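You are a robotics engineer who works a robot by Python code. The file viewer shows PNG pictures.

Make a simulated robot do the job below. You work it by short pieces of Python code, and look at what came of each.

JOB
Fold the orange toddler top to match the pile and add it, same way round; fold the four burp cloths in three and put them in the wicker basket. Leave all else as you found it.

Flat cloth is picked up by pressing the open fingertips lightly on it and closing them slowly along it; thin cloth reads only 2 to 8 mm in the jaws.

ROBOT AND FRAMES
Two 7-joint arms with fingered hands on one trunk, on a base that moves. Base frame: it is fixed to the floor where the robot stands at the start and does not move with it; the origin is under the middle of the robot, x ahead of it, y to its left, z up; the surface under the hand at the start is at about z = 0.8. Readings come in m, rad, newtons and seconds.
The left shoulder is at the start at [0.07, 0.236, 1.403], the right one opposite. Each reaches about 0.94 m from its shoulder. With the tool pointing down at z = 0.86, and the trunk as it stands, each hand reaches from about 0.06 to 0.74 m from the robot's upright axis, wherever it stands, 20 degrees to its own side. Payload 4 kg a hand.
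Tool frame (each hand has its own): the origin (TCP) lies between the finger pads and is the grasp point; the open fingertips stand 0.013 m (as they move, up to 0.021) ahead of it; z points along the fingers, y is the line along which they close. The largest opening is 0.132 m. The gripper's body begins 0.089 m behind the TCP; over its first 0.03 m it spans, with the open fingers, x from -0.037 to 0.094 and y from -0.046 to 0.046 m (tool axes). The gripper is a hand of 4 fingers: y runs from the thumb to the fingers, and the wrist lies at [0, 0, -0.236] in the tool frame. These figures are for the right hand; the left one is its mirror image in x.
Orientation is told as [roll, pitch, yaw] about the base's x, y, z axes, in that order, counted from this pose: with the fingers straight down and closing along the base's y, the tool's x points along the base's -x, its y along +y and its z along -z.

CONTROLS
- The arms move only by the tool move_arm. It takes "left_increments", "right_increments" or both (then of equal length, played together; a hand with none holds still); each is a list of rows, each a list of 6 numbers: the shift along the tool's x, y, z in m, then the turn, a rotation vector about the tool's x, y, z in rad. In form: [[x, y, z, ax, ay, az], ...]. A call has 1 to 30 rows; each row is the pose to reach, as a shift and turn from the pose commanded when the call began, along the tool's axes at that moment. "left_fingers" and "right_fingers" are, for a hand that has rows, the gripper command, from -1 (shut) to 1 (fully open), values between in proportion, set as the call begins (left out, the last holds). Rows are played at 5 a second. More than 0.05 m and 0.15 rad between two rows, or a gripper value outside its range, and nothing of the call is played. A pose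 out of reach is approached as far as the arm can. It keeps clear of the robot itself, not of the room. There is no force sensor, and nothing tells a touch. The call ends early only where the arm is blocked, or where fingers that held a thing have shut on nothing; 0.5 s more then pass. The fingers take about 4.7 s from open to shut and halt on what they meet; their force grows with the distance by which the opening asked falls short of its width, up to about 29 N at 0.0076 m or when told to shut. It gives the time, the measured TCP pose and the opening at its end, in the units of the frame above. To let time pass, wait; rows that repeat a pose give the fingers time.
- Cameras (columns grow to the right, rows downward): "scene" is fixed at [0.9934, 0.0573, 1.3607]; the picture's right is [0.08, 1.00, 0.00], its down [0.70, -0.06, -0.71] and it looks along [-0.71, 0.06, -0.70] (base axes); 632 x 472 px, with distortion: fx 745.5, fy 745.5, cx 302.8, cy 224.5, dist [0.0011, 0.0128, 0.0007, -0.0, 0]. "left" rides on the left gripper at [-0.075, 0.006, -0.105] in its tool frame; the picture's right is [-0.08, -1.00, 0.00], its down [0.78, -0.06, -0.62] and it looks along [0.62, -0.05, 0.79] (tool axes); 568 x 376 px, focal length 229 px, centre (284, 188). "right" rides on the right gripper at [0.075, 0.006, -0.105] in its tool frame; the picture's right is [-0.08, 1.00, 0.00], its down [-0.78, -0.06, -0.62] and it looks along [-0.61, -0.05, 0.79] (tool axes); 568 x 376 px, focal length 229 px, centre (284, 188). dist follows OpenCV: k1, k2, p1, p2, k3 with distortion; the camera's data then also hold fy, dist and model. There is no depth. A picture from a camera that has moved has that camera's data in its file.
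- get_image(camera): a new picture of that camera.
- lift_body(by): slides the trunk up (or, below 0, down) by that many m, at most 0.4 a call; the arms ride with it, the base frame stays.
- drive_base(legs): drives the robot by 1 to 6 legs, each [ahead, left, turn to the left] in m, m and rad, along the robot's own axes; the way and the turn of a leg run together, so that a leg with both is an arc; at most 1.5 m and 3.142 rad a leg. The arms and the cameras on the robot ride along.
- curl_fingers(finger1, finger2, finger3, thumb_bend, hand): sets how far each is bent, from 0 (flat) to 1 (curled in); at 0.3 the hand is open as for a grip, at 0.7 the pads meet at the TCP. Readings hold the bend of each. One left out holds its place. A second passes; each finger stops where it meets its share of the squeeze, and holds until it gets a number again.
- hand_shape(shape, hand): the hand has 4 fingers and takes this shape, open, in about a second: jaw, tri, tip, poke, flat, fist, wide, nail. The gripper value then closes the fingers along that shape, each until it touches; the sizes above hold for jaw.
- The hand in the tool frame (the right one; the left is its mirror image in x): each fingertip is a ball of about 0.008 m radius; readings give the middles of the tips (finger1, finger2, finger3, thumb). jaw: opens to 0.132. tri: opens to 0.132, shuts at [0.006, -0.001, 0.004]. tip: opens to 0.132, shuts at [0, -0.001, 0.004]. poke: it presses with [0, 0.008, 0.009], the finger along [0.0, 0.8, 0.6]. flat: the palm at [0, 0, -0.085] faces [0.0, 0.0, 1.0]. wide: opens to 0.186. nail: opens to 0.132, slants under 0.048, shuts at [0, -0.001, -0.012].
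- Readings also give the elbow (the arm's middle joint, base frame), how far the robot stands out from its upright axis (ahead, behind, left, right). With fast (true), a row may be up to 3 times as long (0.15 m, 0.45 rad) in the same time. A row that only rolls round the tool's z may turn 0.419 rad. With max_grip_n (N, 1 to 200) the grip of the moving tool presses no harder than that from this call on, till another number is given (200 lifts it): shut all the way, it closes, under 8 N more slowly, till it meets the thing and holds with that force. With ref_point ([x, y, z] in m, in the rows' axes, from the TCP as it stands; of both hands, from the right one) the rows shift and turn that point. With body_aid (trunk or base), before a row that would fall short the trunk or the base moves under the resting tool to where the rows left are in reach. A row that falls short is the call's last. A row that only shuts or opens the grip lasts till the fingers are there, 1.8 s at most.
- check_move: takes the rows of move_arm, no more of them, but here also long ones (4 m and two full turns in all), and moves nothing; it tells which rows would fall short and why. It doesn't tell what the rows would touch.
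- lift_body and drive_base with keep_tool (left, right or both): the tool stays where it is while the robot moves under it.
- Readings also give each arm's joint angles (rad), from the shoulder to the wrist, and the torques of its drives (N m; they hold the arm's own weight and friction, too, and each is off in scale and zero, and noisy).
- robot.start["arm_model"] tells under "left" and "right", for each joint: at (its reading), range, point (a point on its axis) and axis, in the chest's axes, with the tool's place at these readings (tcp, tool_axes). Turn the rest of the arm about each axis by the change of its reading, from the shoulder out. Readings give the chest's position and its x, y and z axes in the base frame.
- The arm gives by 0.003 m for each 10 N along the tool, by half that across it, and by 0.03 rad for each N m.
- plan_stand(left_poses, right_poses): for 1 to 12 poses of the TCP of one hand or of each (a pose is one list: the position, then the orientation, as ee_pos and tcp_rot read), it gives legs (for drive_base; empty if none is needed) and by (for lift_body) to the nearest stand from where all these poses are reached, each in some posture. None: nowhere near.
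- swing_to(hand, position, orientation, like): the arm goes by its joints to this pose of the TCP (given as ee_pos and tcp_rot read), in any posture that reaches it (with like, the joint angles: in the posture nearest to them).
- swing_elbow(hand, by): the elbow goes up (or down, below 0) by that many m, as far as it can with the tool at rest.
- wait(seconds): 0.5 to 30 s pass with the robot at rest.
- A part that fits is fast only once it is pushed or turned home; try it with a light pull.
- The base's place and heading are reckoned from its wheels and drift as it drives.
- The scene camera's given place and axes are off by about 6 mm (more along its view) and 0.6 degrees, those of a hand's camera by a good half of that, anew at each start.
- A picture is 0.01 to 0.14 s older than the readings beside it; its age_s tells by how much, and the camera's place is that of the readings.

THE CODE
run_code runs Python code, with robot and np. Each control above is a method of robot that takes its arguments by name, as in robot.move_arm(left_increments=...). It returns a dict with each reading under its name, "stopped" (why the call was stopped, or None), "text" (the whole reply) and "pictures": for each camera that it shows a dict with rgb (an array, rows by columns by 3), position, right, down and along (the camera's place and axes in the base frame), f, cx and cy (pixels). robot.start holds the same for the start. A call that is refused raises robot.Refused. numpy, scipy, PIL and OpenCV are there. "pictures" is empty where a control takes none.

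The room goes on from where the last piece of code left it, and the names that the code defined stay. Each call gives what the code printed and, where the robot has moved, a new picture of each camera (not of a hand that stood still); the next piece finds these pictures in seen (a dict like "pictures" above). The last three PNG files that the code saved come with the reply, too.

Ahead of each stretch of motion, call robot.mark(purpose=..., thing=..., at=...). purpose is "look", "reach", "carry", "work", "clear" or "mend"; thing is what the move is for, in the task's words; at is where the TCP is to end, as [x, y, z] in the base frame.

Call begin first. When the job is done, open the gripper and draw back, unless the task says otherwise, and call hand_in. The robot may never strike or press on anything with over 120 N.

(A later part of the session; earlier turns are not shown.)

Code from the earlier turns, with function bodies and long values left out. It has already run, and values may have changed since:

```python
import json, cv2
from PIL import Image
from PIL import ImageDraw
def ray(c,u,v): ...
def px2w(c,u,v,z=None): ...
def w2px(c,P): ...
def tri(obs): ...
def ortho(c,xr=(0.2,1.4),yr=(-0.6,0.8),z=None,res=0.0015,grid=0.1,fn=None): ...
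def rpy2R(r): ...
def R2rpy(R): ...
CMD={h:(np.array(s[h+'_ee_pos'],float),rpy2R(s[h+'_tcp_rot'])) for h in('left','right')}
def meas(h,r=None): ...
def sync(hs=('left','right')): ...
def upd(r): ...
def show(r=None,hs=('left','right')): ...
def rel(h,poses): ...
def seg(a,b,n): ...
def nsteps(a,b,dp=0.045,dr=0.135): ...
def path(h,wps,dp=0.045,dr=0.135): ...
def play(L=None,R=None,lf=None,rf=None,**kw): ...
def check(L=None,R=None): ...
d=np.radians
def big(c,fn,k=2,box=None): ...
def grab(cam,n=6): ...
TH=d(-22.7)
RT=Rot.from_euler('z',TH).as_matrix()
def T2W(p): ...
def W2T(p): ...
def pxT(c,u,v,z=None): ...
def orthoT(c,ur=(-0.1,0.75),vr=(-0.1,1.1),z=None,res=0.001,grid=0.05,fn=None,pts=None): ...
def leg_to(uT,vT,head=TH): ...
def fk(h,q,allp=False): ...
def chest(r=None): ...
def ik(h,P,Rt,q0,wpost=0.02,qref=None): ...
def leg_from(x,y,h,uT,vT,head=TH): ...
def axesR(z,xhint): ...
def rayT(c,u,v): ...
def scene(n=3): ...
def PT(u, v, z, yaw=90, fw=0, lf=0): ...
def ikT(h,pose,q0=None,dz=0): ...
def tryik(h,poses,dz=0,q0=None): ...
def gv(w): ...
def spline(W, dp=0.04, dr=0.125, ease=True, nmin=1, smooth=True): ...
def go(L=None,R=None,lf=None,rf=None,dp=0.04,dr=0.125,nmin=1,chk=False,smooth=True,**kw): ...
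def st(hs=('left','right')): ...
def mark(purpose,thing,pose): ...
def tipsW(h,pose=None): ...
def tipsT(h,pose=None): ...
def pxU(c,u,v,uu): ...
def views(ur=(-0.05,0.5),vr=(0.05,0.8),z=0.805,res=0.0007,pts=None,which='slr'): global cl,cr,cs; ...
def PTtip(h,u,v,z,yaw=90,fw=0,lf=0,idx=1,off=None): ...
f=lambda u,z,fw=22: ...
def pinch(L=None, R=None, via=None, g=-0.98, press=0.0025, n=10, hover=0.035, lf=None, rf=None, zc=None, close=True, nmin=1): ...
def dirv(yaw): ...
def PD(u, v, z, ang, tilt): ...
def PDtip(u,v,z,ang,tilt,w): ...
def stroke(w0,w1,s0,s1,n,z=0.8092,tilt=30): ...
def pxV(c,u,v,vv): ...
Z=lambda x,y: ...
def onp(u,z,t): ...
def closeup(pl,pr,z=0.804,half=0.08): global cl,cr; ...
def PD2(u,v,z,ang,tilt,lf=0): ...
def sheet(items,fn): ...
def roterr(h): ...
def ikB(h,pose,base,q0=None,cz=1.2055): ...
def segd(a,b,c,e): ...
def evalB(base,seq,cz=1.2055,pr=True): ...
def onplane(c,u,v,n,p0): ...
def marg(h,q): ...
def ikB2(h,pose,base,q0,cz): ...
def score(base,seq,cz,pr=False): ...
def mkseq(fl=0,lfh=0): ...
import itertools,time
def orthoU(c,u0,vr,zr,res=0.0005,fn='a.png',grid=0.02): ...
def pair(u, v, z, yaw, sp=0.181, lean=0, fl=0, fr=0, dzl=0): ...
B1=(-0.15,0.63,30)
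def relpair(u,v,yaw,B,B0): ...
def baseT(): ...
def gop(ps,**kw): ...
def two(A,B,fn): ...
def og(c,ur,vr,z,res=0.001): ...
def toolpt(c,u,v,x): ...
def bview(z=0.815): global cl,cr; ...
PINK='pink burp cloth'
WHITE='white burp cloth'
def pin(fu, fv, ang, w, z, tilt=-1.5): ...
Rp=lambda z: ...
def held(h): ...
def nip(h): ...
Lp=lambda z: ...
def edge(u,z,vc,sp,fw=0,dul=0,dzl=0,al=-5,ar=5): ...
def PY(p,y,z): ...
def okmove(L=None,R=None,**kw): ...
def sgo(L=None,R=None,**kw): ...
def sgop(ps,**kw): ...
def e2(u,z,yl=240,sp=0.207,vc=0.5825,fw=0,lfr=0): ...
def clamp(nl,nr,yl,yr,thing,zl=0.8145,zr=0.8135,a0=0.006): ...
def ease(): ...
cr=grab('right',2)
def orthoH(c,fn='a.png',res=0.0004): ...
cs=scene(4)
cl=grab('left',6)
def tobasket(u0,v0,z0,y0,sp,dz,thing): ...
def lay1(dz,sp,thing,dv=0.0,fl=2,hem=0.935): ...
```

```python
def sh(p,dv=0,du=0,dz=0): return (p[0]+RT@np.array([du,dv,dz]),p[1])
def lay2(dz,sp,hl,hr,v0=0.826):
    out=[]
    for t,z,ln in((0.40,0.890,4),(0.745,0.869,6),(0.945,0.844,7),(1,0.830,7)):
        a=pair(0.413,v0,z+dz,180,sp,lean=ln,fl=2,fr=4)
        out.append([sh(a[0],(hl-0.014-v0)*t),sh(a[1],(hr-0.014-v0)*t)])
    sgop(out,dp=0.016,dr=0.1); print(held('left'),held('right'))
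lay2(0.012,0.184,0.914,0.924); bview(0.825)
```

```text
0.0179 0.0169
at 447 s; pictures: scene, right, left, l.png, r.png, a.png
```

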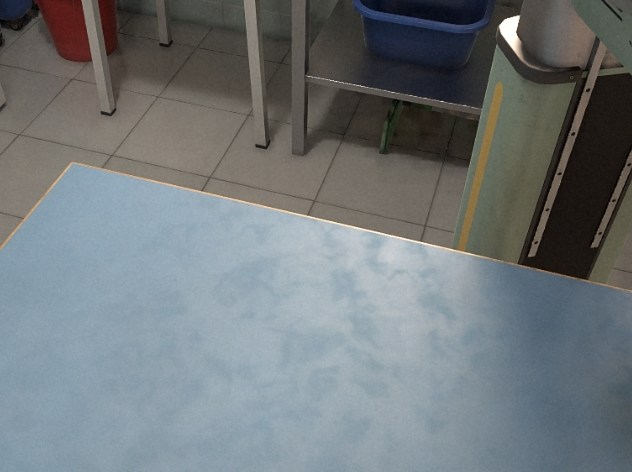

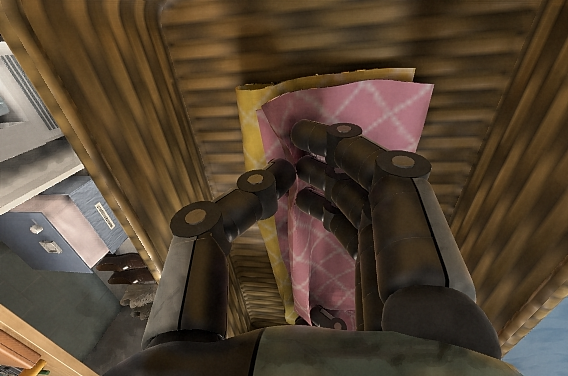

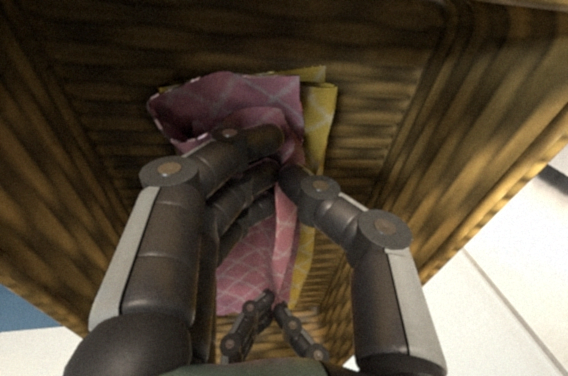

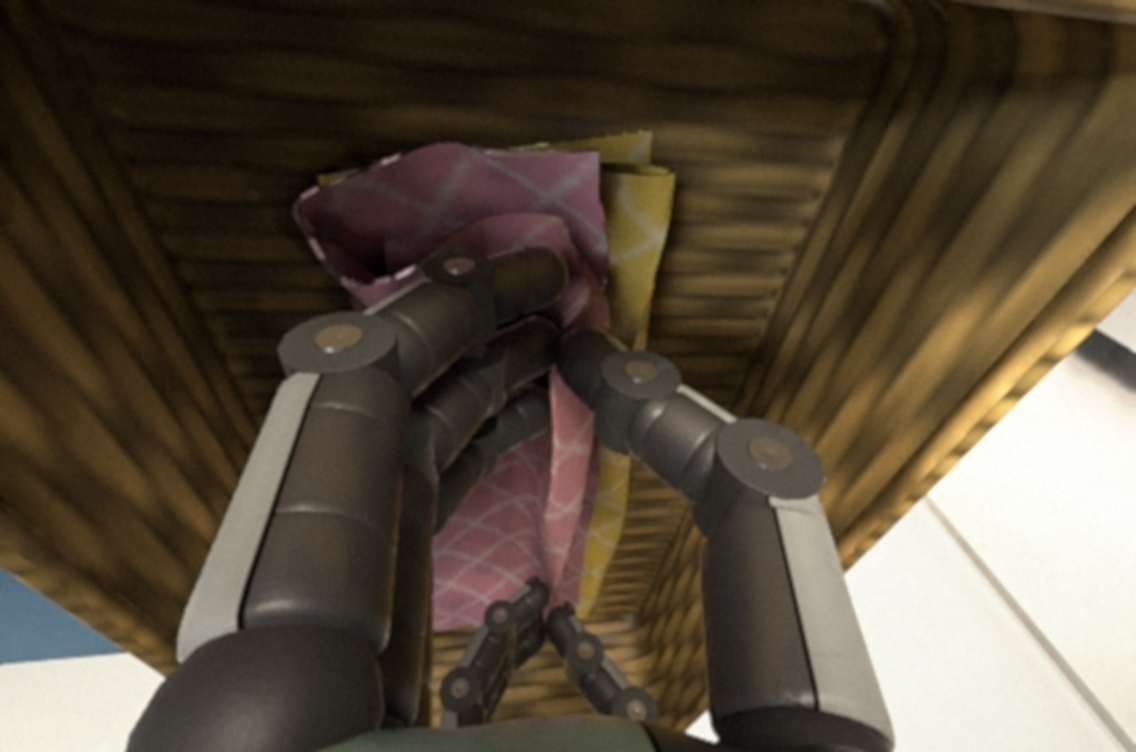

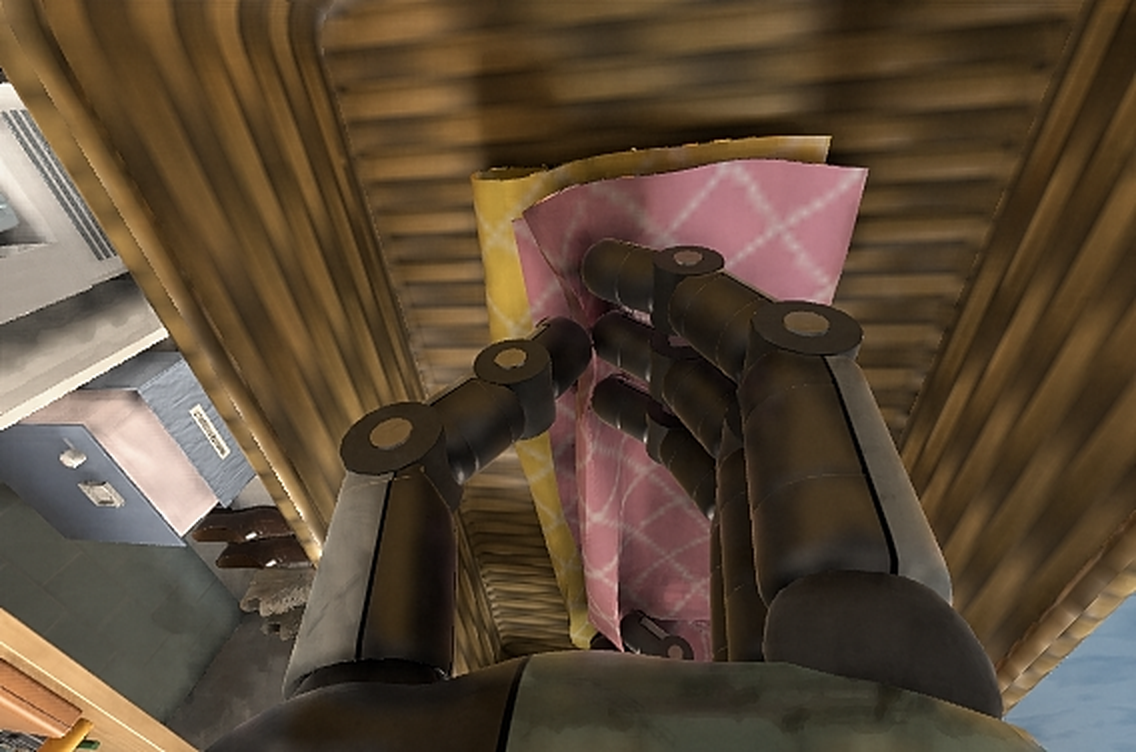

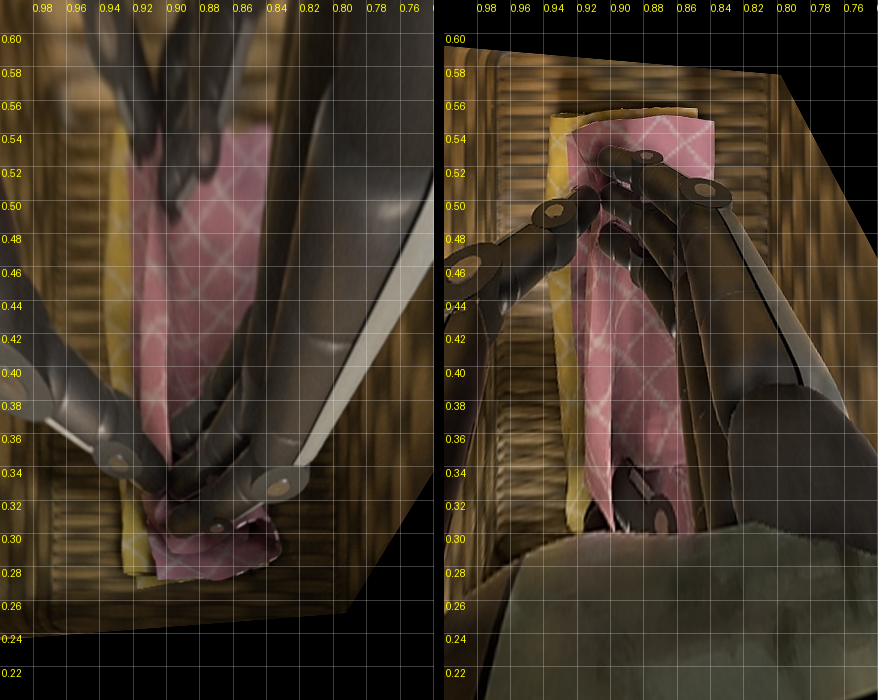

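```python
L0,R0_=CMD['left'],CMD['right']
up=pair(0.413,0.885,0.96,180,0.184,lean=10,fl=5,fr=6)
Lw=[sh(L0,0.006,-0.002,0),sh(L0,0.004,-0.022,-0.001),sh(L0,0.004,-0.024,0.04),up[0]]
Rw=[sh(R0_,0.006,0,0.001),sh(R0_,0.006,0,0.012),sh(R0_,0.002,0,0.045),up[1]]
mark('clear',PINK,Lw[-1])
sgo(L=Lw,R=Rw,dp=[0.002,0.008,0.02,0.035],lf=gv(0.03),rf=gv(0.03)); bview(0.828)
```

```text
at 451 s; pictures: scene, right, left, l.png, r.png, a.png
```

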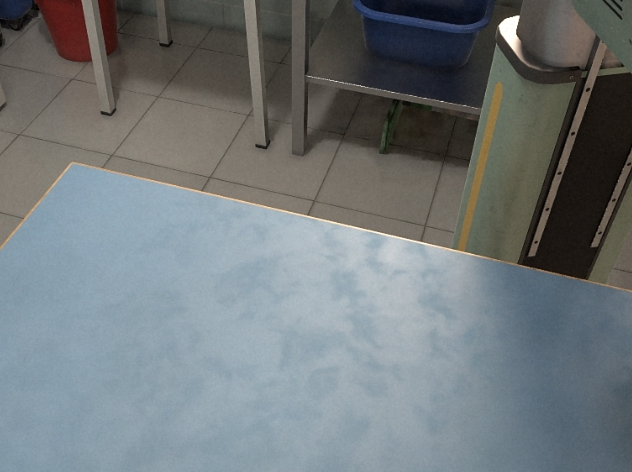

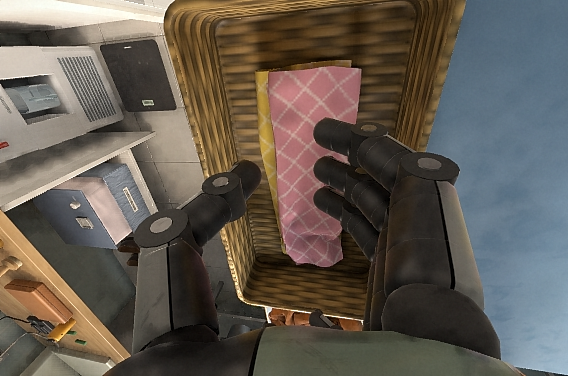

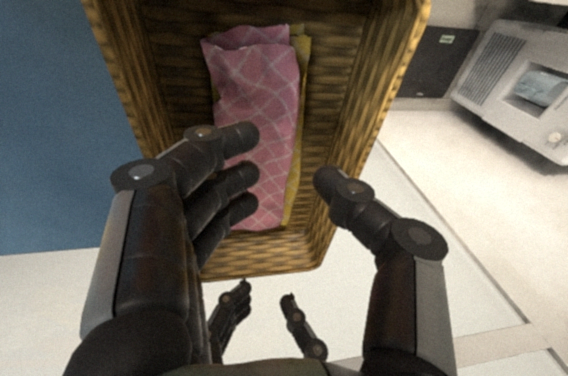

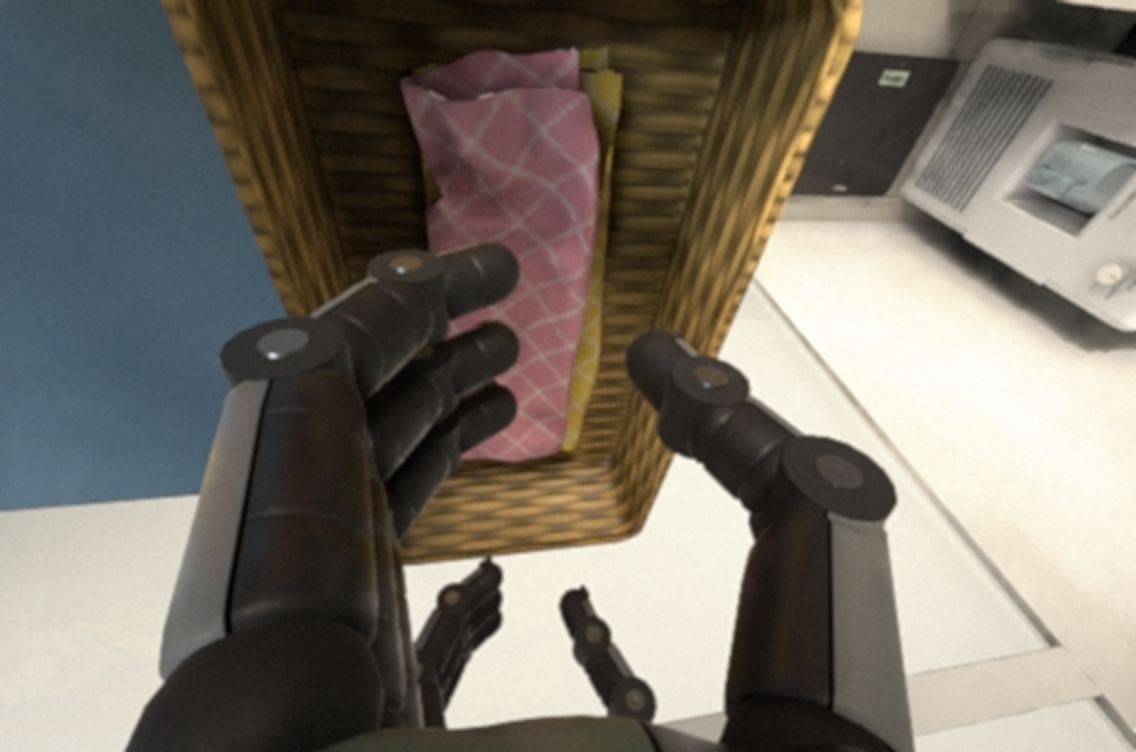

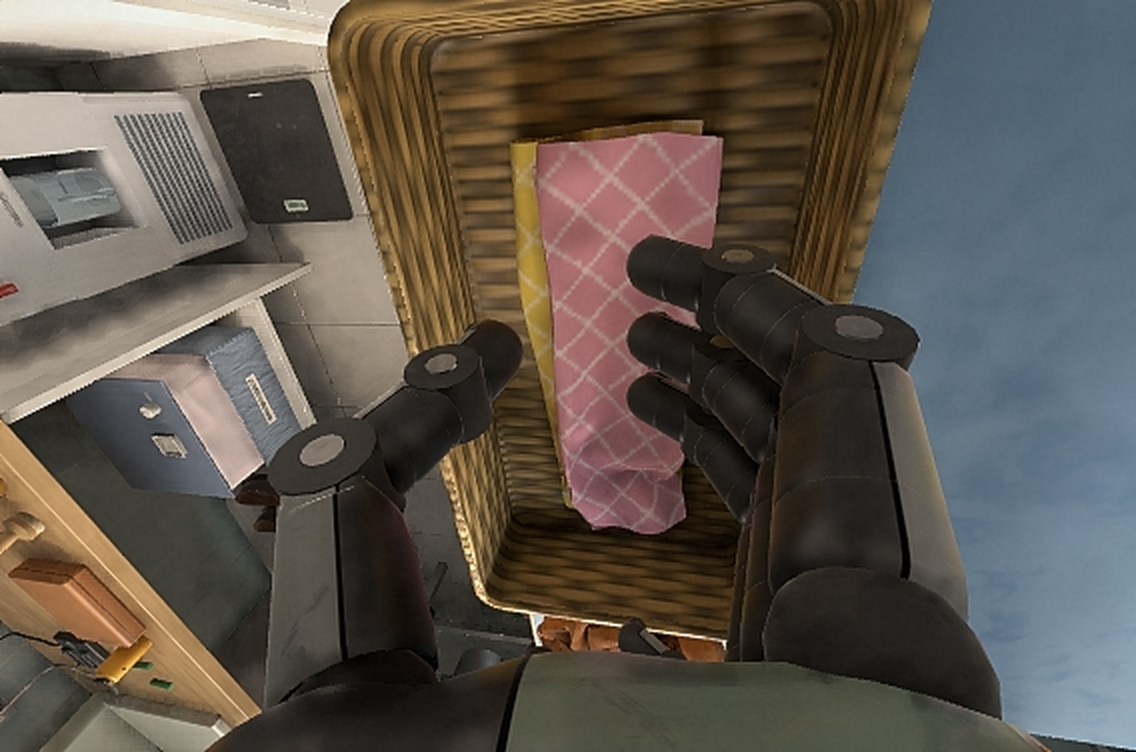

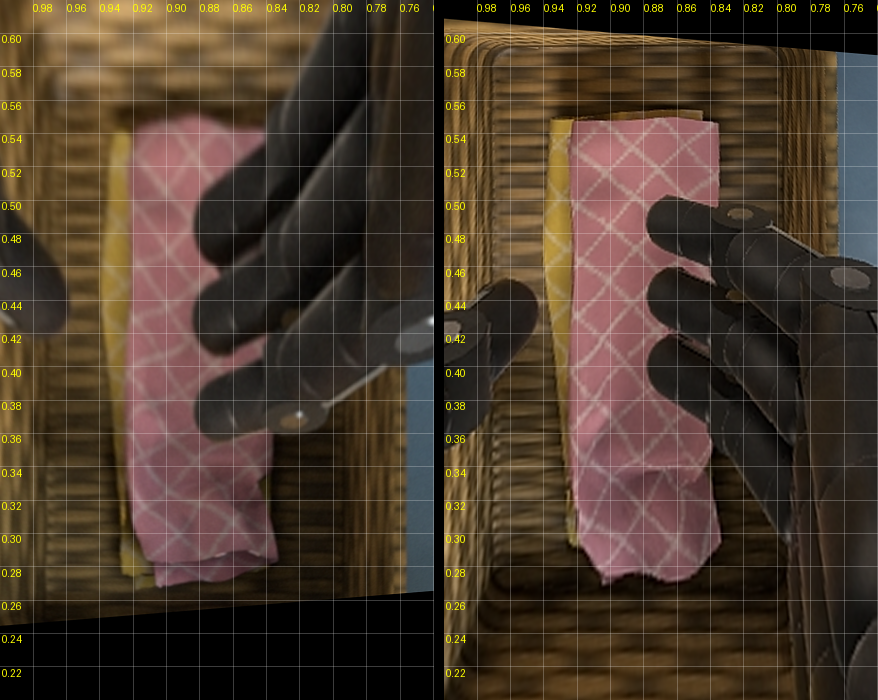

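```python
def back(B,uc,vc,thing,at,w=0.047,z=0.96):
    u1,v1,y1=relpair(uc,vc,105,B,baseT()); print(u1,v1,y1)
    ps=[pair(0.413+(u1-0.413)*t,0.885+(v1-0.885)*t,z,180+(y1-180)*t,0.184,lean=10*(1-t),fl=5*(1-t),fr=6*(1-t)) for t in (0.33,0.67,1)]
    mark('reach',thing,at)
    sgop(ps,dp=0.04,dr=0.125,lf=gv(w),rf=gv(w))
    r=upd(robot.drive_base(legs=[leg_to(B[0],B[1],TH+d(B[2]))])); sync(); print(r['stopped'],baseT()); st()
back((-0.19,0.35,0),0.36,0.32,WHITE,PT(0.45,0.37,0.815),z=0.97)
views((0.35,0.65),(0.12,0.45),0.805,0.0004,which='lr'); two(Image.fromarray(cl['rgb']),Image.fromarray(cr['rgb']),'a.png')
```

```text
0.3463098929631033 0.8765472805927946 134.8619724391353
None (np.float64(-0.19054579162804183), np.float64(0.35160307349743536), np.float64(-0.16101602571984786))
t 455.6 stop None chestz 1.2043
l T [0.3372 0.4011 0.9702] err [0. 0. 0.] rot 0.0 w 0.0461 tips [[-0.0231, 0.0311, 0.0057], [-0.0001, 0.031, 0.0052], [0.0228, 0.0312, 0.0051], [0.0, -0.0331, 0.004]] q [2.213, 0.185, -2.224, 1.731, -0.962, 0.541, 0.192] tq [20.84, -0.17, 7.39, -5.41, 0.06, 0.09, -0.24]
r T [0.3833 0.2226 0.9709] err [0. 0. 0.] rot 0.0 w 0.0468 tips [[0.0234, 0.0309, 0.0046], [0.0007, 0.0309, 0.0054], [-0.0222, 0.0308, 0.0048], [0.0002, -0.0337, 0.0043]] q [2.044, 0.36, -2.058, 1.569, -1.26, 0.435, -0.661] tq [19.49, -0.05, 7.72, -3.55, 0.05, 0.04, 0.04]
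at 456 s; pictures: scene, right, left, l.png, r.png, a.png
```

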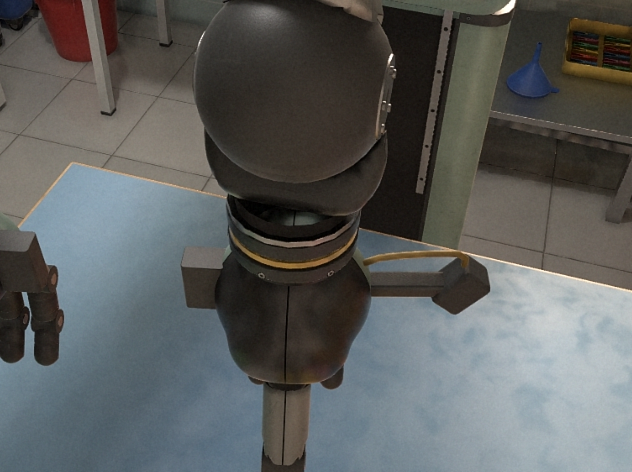

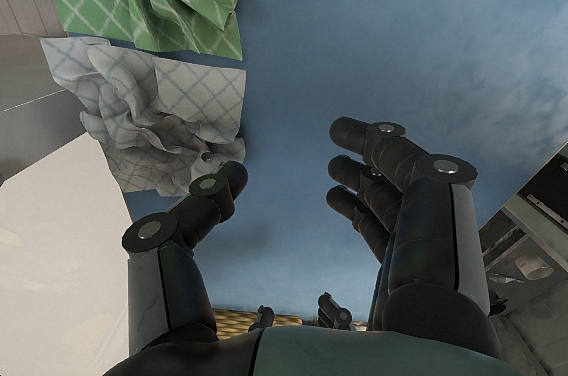

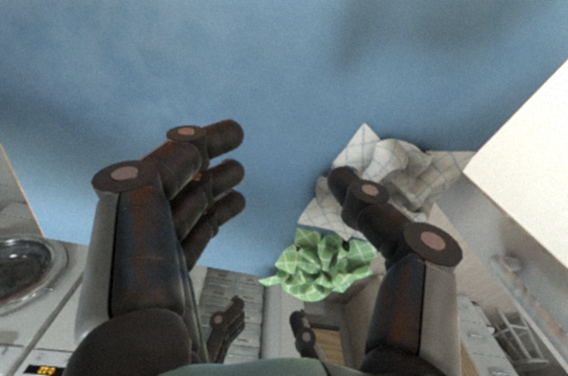

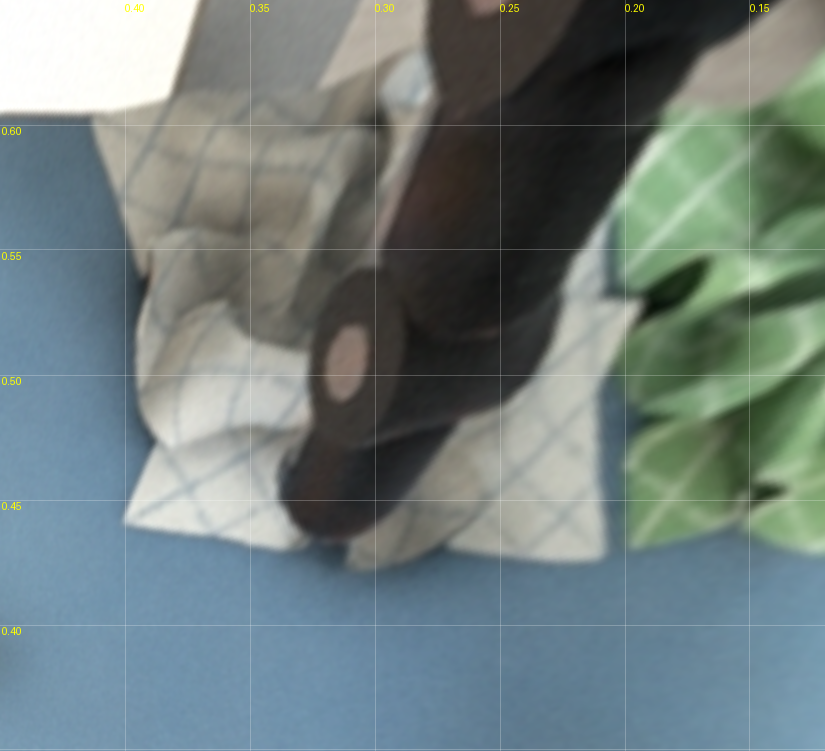

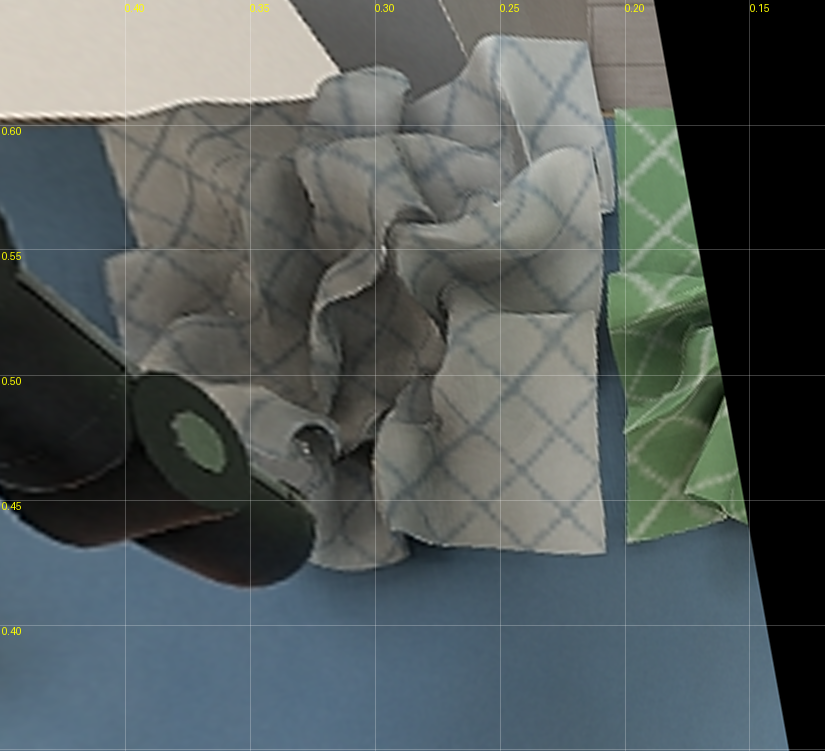

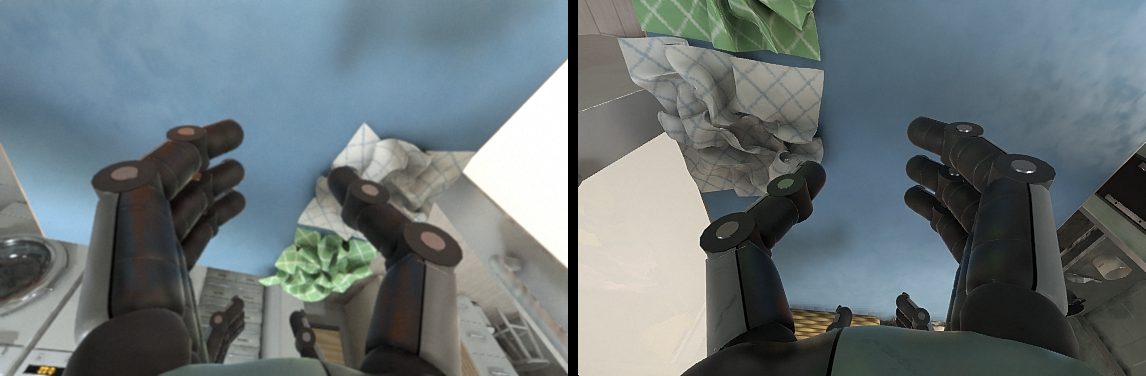

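```python
Lp=lambda z: pin(0.445,0.393,-64,0.043,z,-2.0); Rp=lambda z: pin(0.433,0.224,25,0.044,z,-1.5)
sgo(L=[Lp(0.88),Lp(0.842)],R=[Rp(0.88),Rp(0.842)],lf=gv(0.043),rf=gv(0.044),dp=[0.04,0.025],dr=0.14)
st(); closeup((0.46,0.37),(0.46,0.23),z=0.804); big(cl,'l.png',2); big(cr,'r.png',2)
```

```text
left hand would fall short: row 9, 10, 11, 12, 13 (row 9: the arm would meet the other arm; short by 0.005 m and 0.052 rad; another posture of the arm reaches the last pose; with body_aid the robot looks for a place from which the rows are in reach)
Traceback (most recent call last):
  File "code145", line 2, in <module>
    sgo(L=[Lp(0.88),Lp(0.842)],R=[Rp(0.88),Rp(0.842)],lf=gv(0.043),rf=gv(0.044),dp=[0.04,0.025],dr=0.14)
    ~~~^^^^^^^^^^^^^^^^^^^^^^^^^^^^^^^^^^^^^^^^^^^^^^^^^^^^^^^^^^^^^^^^^^^^^^^^^^^^^^^^^^^^^^^^^^^^^^^^^
  File "code130", line 16, in sgo
    assert okmove(L,R,**kw),'out of reach'
           ~~~~~~^^^^^^^^^^
AssertionError: out of reach
at 456 s; pictures: scene
```

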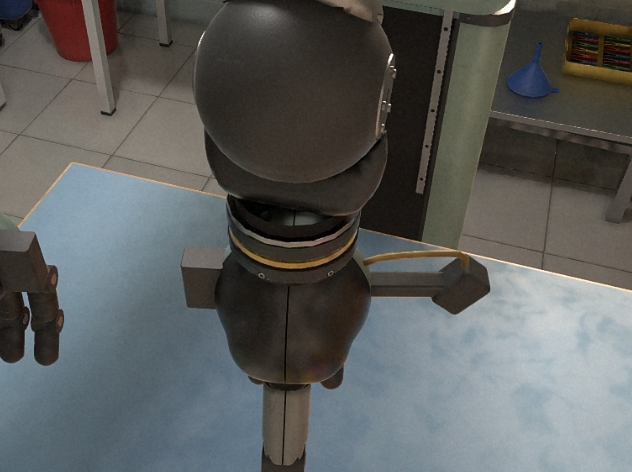

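```python
Lh=PD(0.41,0.43,0.92,-40,0)
sgo(L=[PD(0.38,0.42,0.94,-15,0),Lh],R=[Rp(0.88),Rp(0.84)],lf=gv(0.047),rf=gv(0.044),dp=[0.04,0.025],dr=0.14)
cr=grab('right',2); orthoT(cr,(0.38,0.56),(0.14,0.32),0.804,0.0003,fn='a.png',pts=list(tipsT('right')),grid=0.02); big(cr,'r.png',2); st(['right'])
```

```text
t 458.4 stop None chestz 1.2041
r T [0.4609 0.2363 0.8404] err [ 0.7 -0.4  0.4] rot 0.3 w 0.0435 tips [[0.0229, 0.0299, 0.0051], [-0.0004, 0.0298, 0.0051], [-0.023, 0.029, 0.0045], [0.0001, -0.0322, 0.0038]] q [1.747, 0.112, -2.199, 1.033, -1.136, 0.463, -1.045] tq [23.57, 1.0, 5.6, -3.13, 0.0, 0.0, 0.03]
at 458 s; pictures: scene, right, left, a.png, r.png
```

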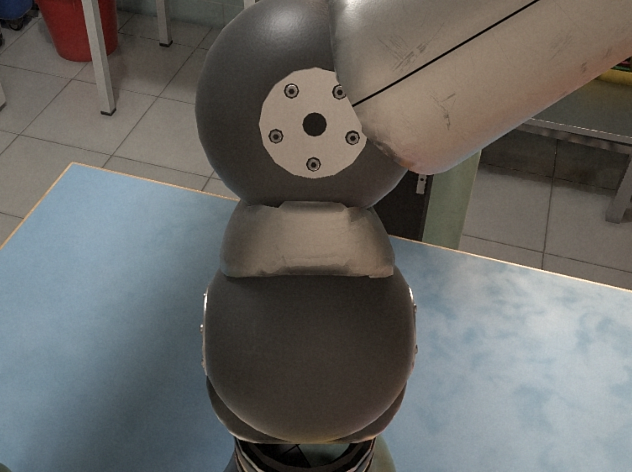

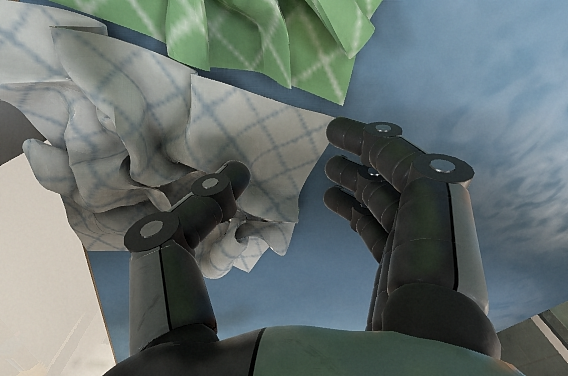

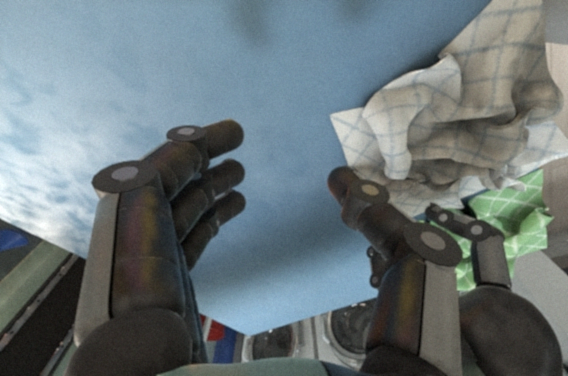

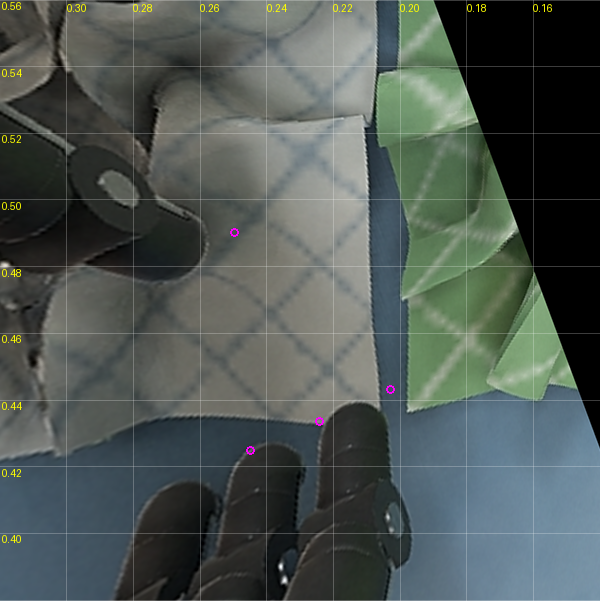

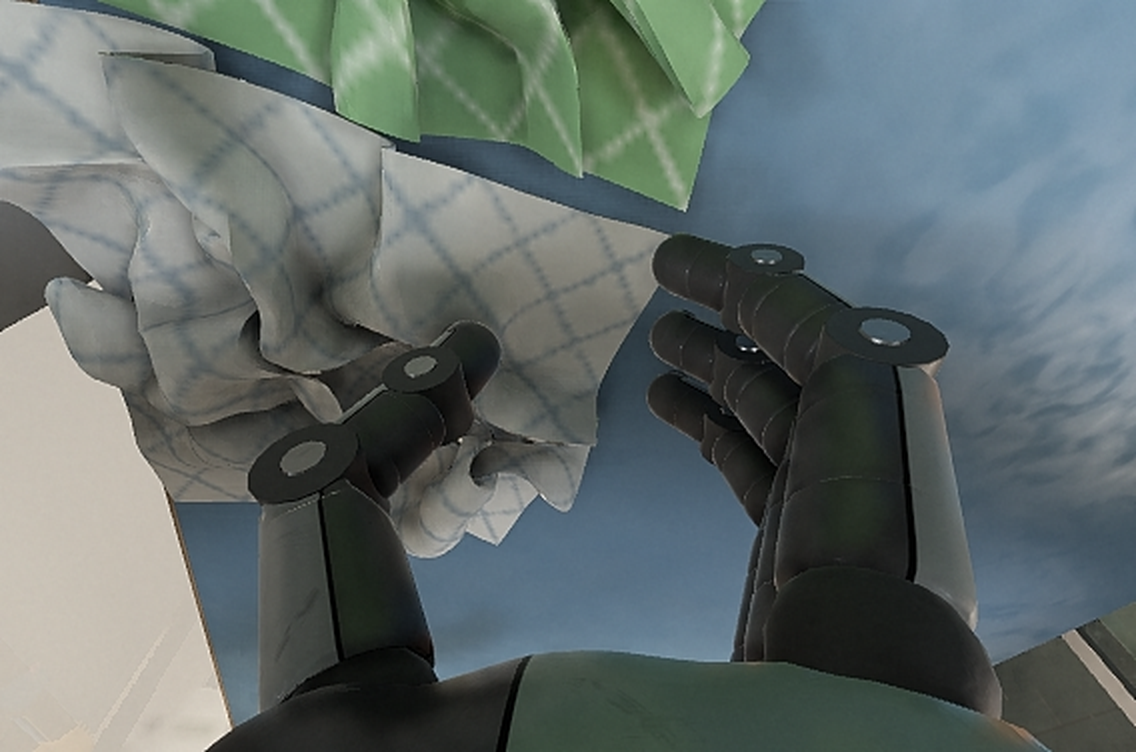

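```python
def corner(h,f,z=0.8095,n=5):
    K=h[0].upper(); F=K.lower()+'f'
    sgo(**{K:[f(z)]},dp=0.013)
    play(**{K:[f(z)]*n,F:gv(0.022)},max_grip_n=7)
    c=grab(h,2); big(c,'a.png',2)
    play(**{K:[f(z+0.002)]*5,F:-0.98},max_grip_n=15)
    st([h]); print('held',held(h)); c=grab(h,2); big(c,'b.png',2)
Rp=lambda z: pin(0.439,0.225,25,0.044,z,-1.5)
corner('right',Rp)
```

```text
t 463.2 stop None chestz 1.2039
r T [0.4676 0.2372 0.8123] err [ 1.4 -0.5  0.8] rot 0.3 w 0.0066 tips [[0.0223, 0.0043, 0.0019], [0.0004, 0.0115, 0.0049], [-0.0223, 0.003, 0.003], [0.0, -0.0056, 0.0005]] q [1.688, 0.075, -2.229, 0.948, -1.103, 0.469, -1.066] tq [23.19, 0.65, 4.99, -3.17, -0.1, 0.05, 0.06]
held 0.0177
at 463 s; pictures: scene, right, a.png, b.png
```

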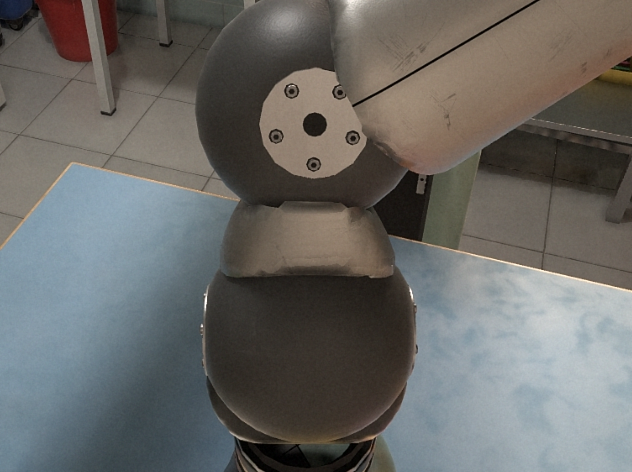

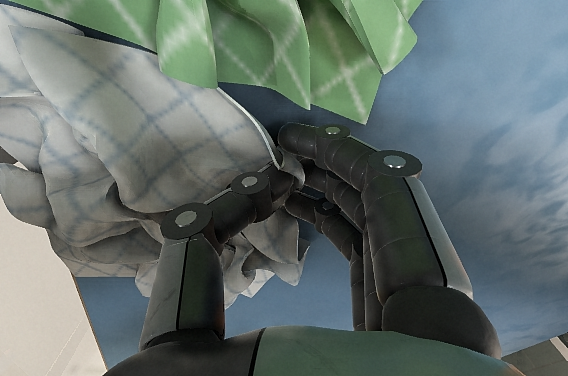

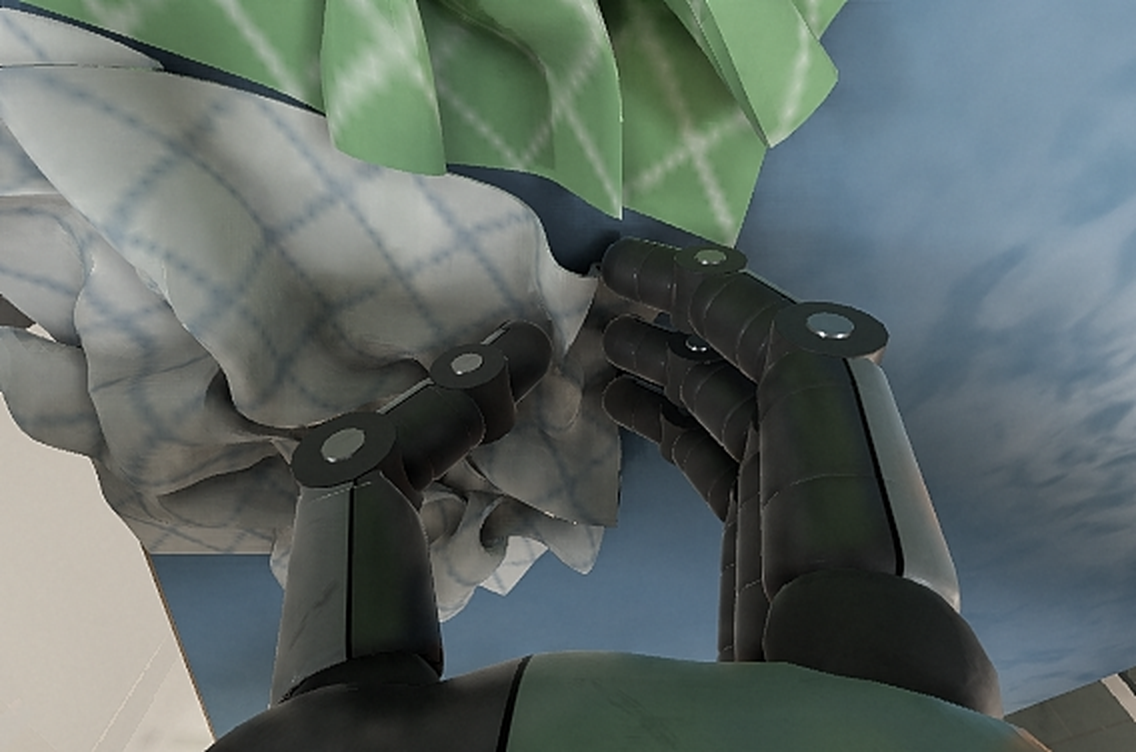

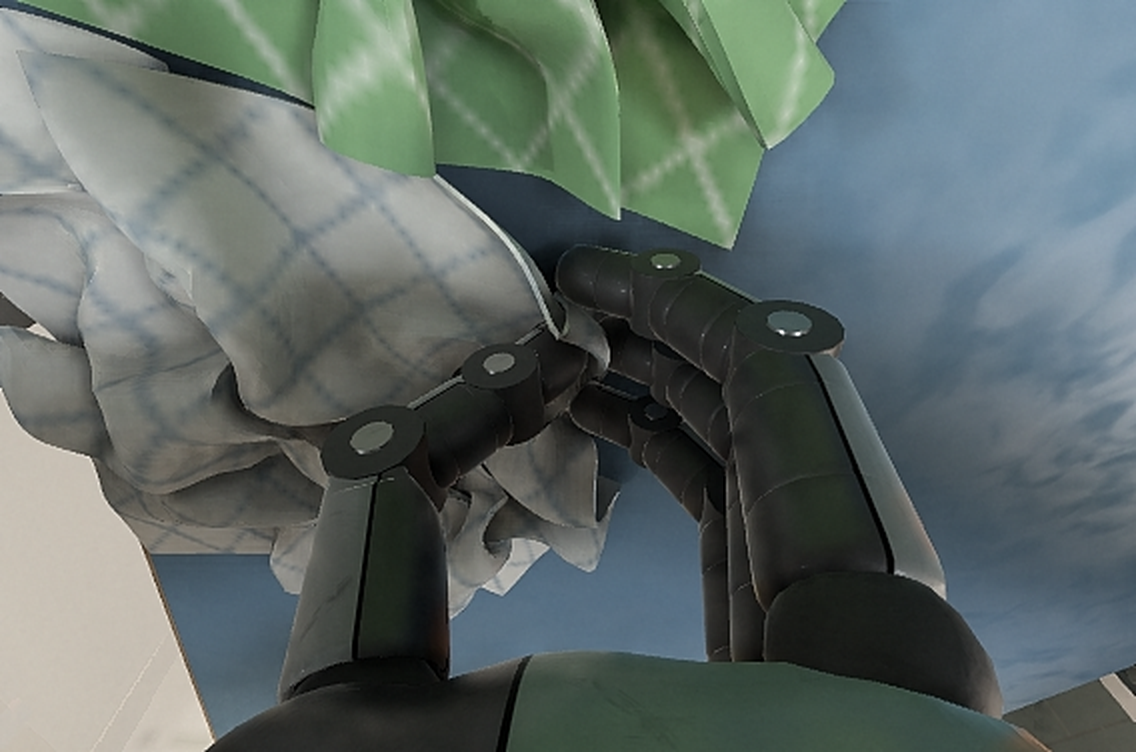

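```python
mark('work',WHITE,PD(0.33,0.235,0.85,5,0))
sgo(L=[PD(0.405,0.43,0.915,-40,0),PD(0.385,0.42,0.895,-40,-1)],R=[PD(0.445,0.238,0.845,20,0),PD(0.32,0.225,0.855,5,0)],dp=0.02); print(held('right'))
cl=grab('left',4); cr=grab('right',2); big(cl,'l.png',2); big(cr,'r.png',2)
two(orthoT(cl,(0.25,0.55),(0.24,0.48),0.804,0.0004,grid=0.02),orthoT(cr,(0.25,0.55),(0.24,0.48),0.804,0.0004,grid=0.02),'a.png')
```

```text
0.0184
at 466 s; pictures: scene, right, left, l.png, r.png, a.png
```

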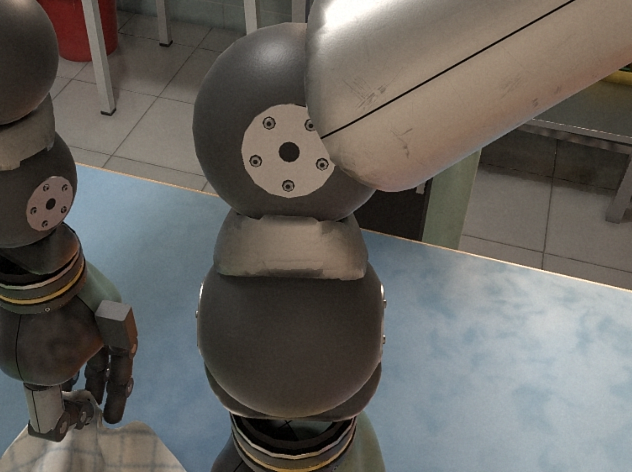

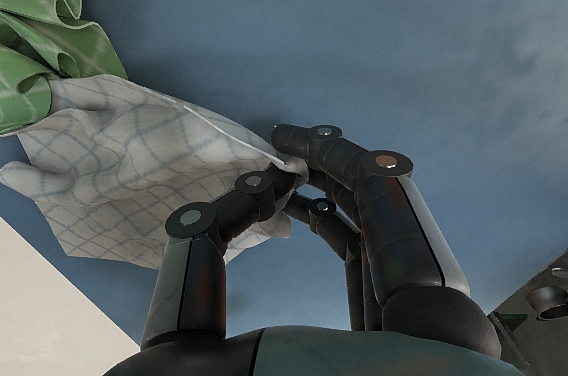

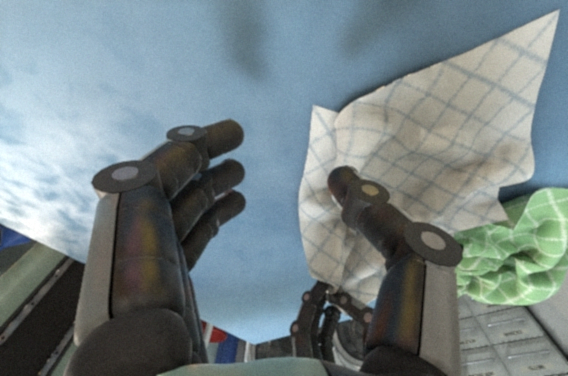

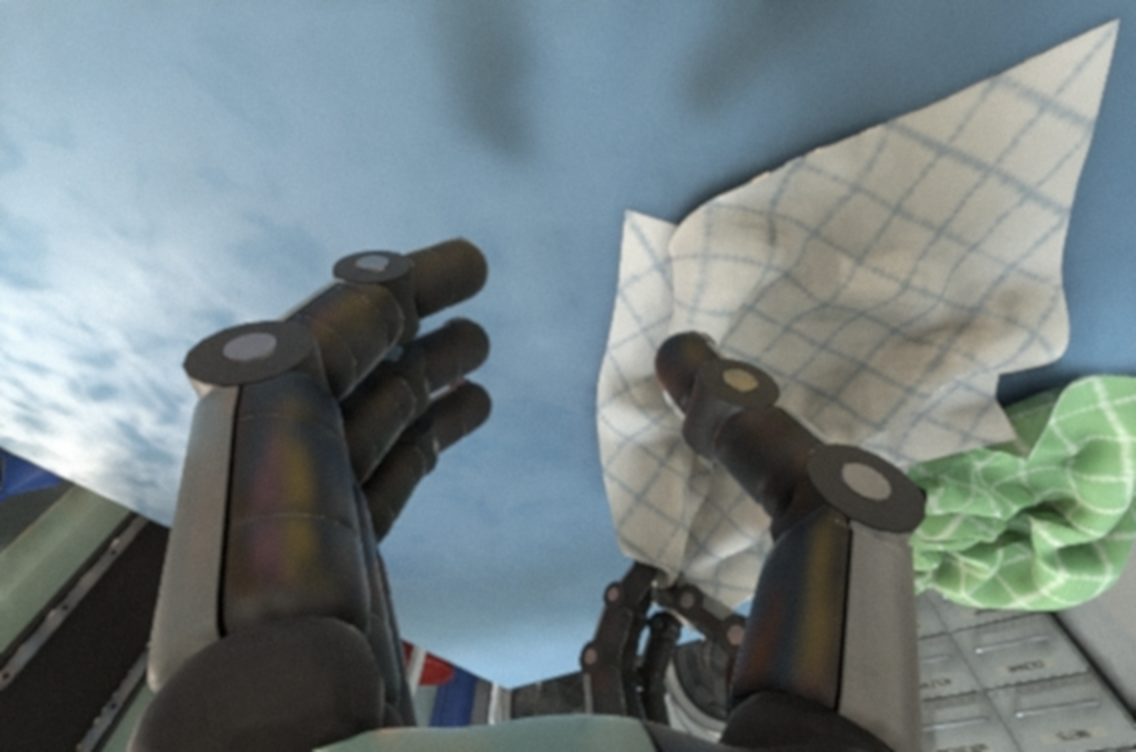

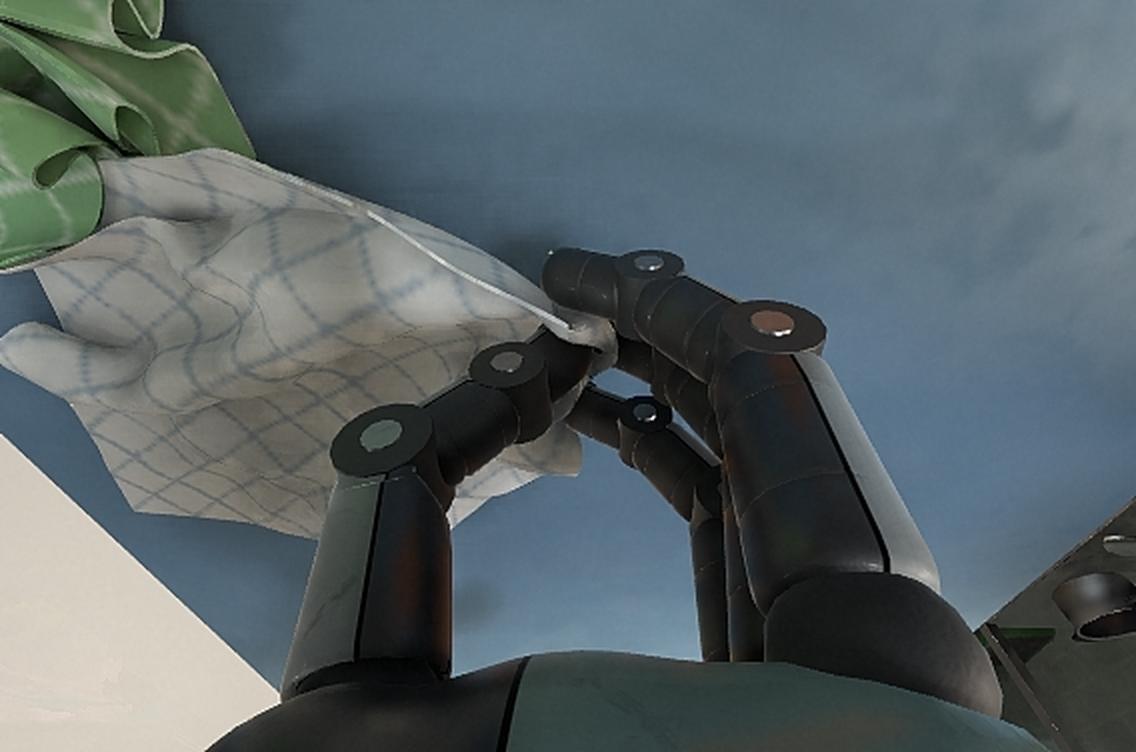

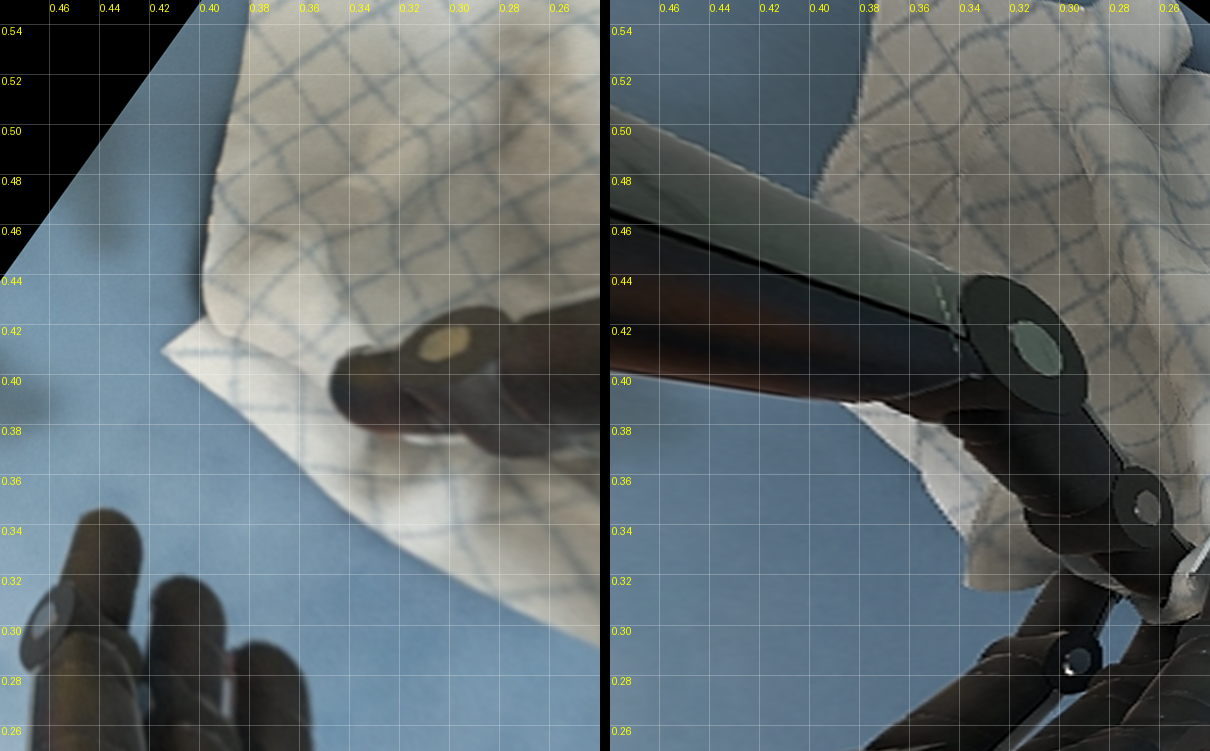

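```python
f0=np.array([0.4095,0.406]); f1=f0+0.042*np.array([np.cos(d(140)),np.sin(d(140))])
mark('reach',WHITE,PDtip(*f0,0.808,-80,20,0.047))
sgo(L=[PDtip(*f0,0.835,-80,18,0.047),PDtip(*f0,0.8065,-80,20,0.047)],dp=[0.035,0.012],dr=0.12)
big(grab('left',3),'a.png',2)
sgo(L=[PDtip(*(0.3*f0+0.7*f1),0.8065,-80,16,0.047),PDtip(*f1,0.8065,-80,8,0.047)],dp=0.009,dr=0.08)
st(['left']); cl=grab('left',4); big(cl,'l.png',2); orthoT(cl,(0.3,0.48),(0.32,0.50),0.804,0.0003,fn='b.png',pts=list(tipsT('left')),grid=0.02)
```

```text
t 470.0 stop None chestz 1.2039
l T [0.3831 0.4018 0.8179] err [ 0.5 -1.2  2.1] rot 0.2 w 0.0462 tips [[-0.0231, 0.0311, 0.0057], [0.0003, 0.031, 0.0056], [0.0227, 0.033, 0.0051], [0.0, -0.0331, 0.004]] q [1.817, 0.251, -2.218, 1.531, -0.848, 0.271, -1.649] tq [21.7, -1.11, 6.44, -1.13, -0.37, -0.03, -0.18]
at 470 s; pictures: scene, left, a.png, l.png, b.png
```

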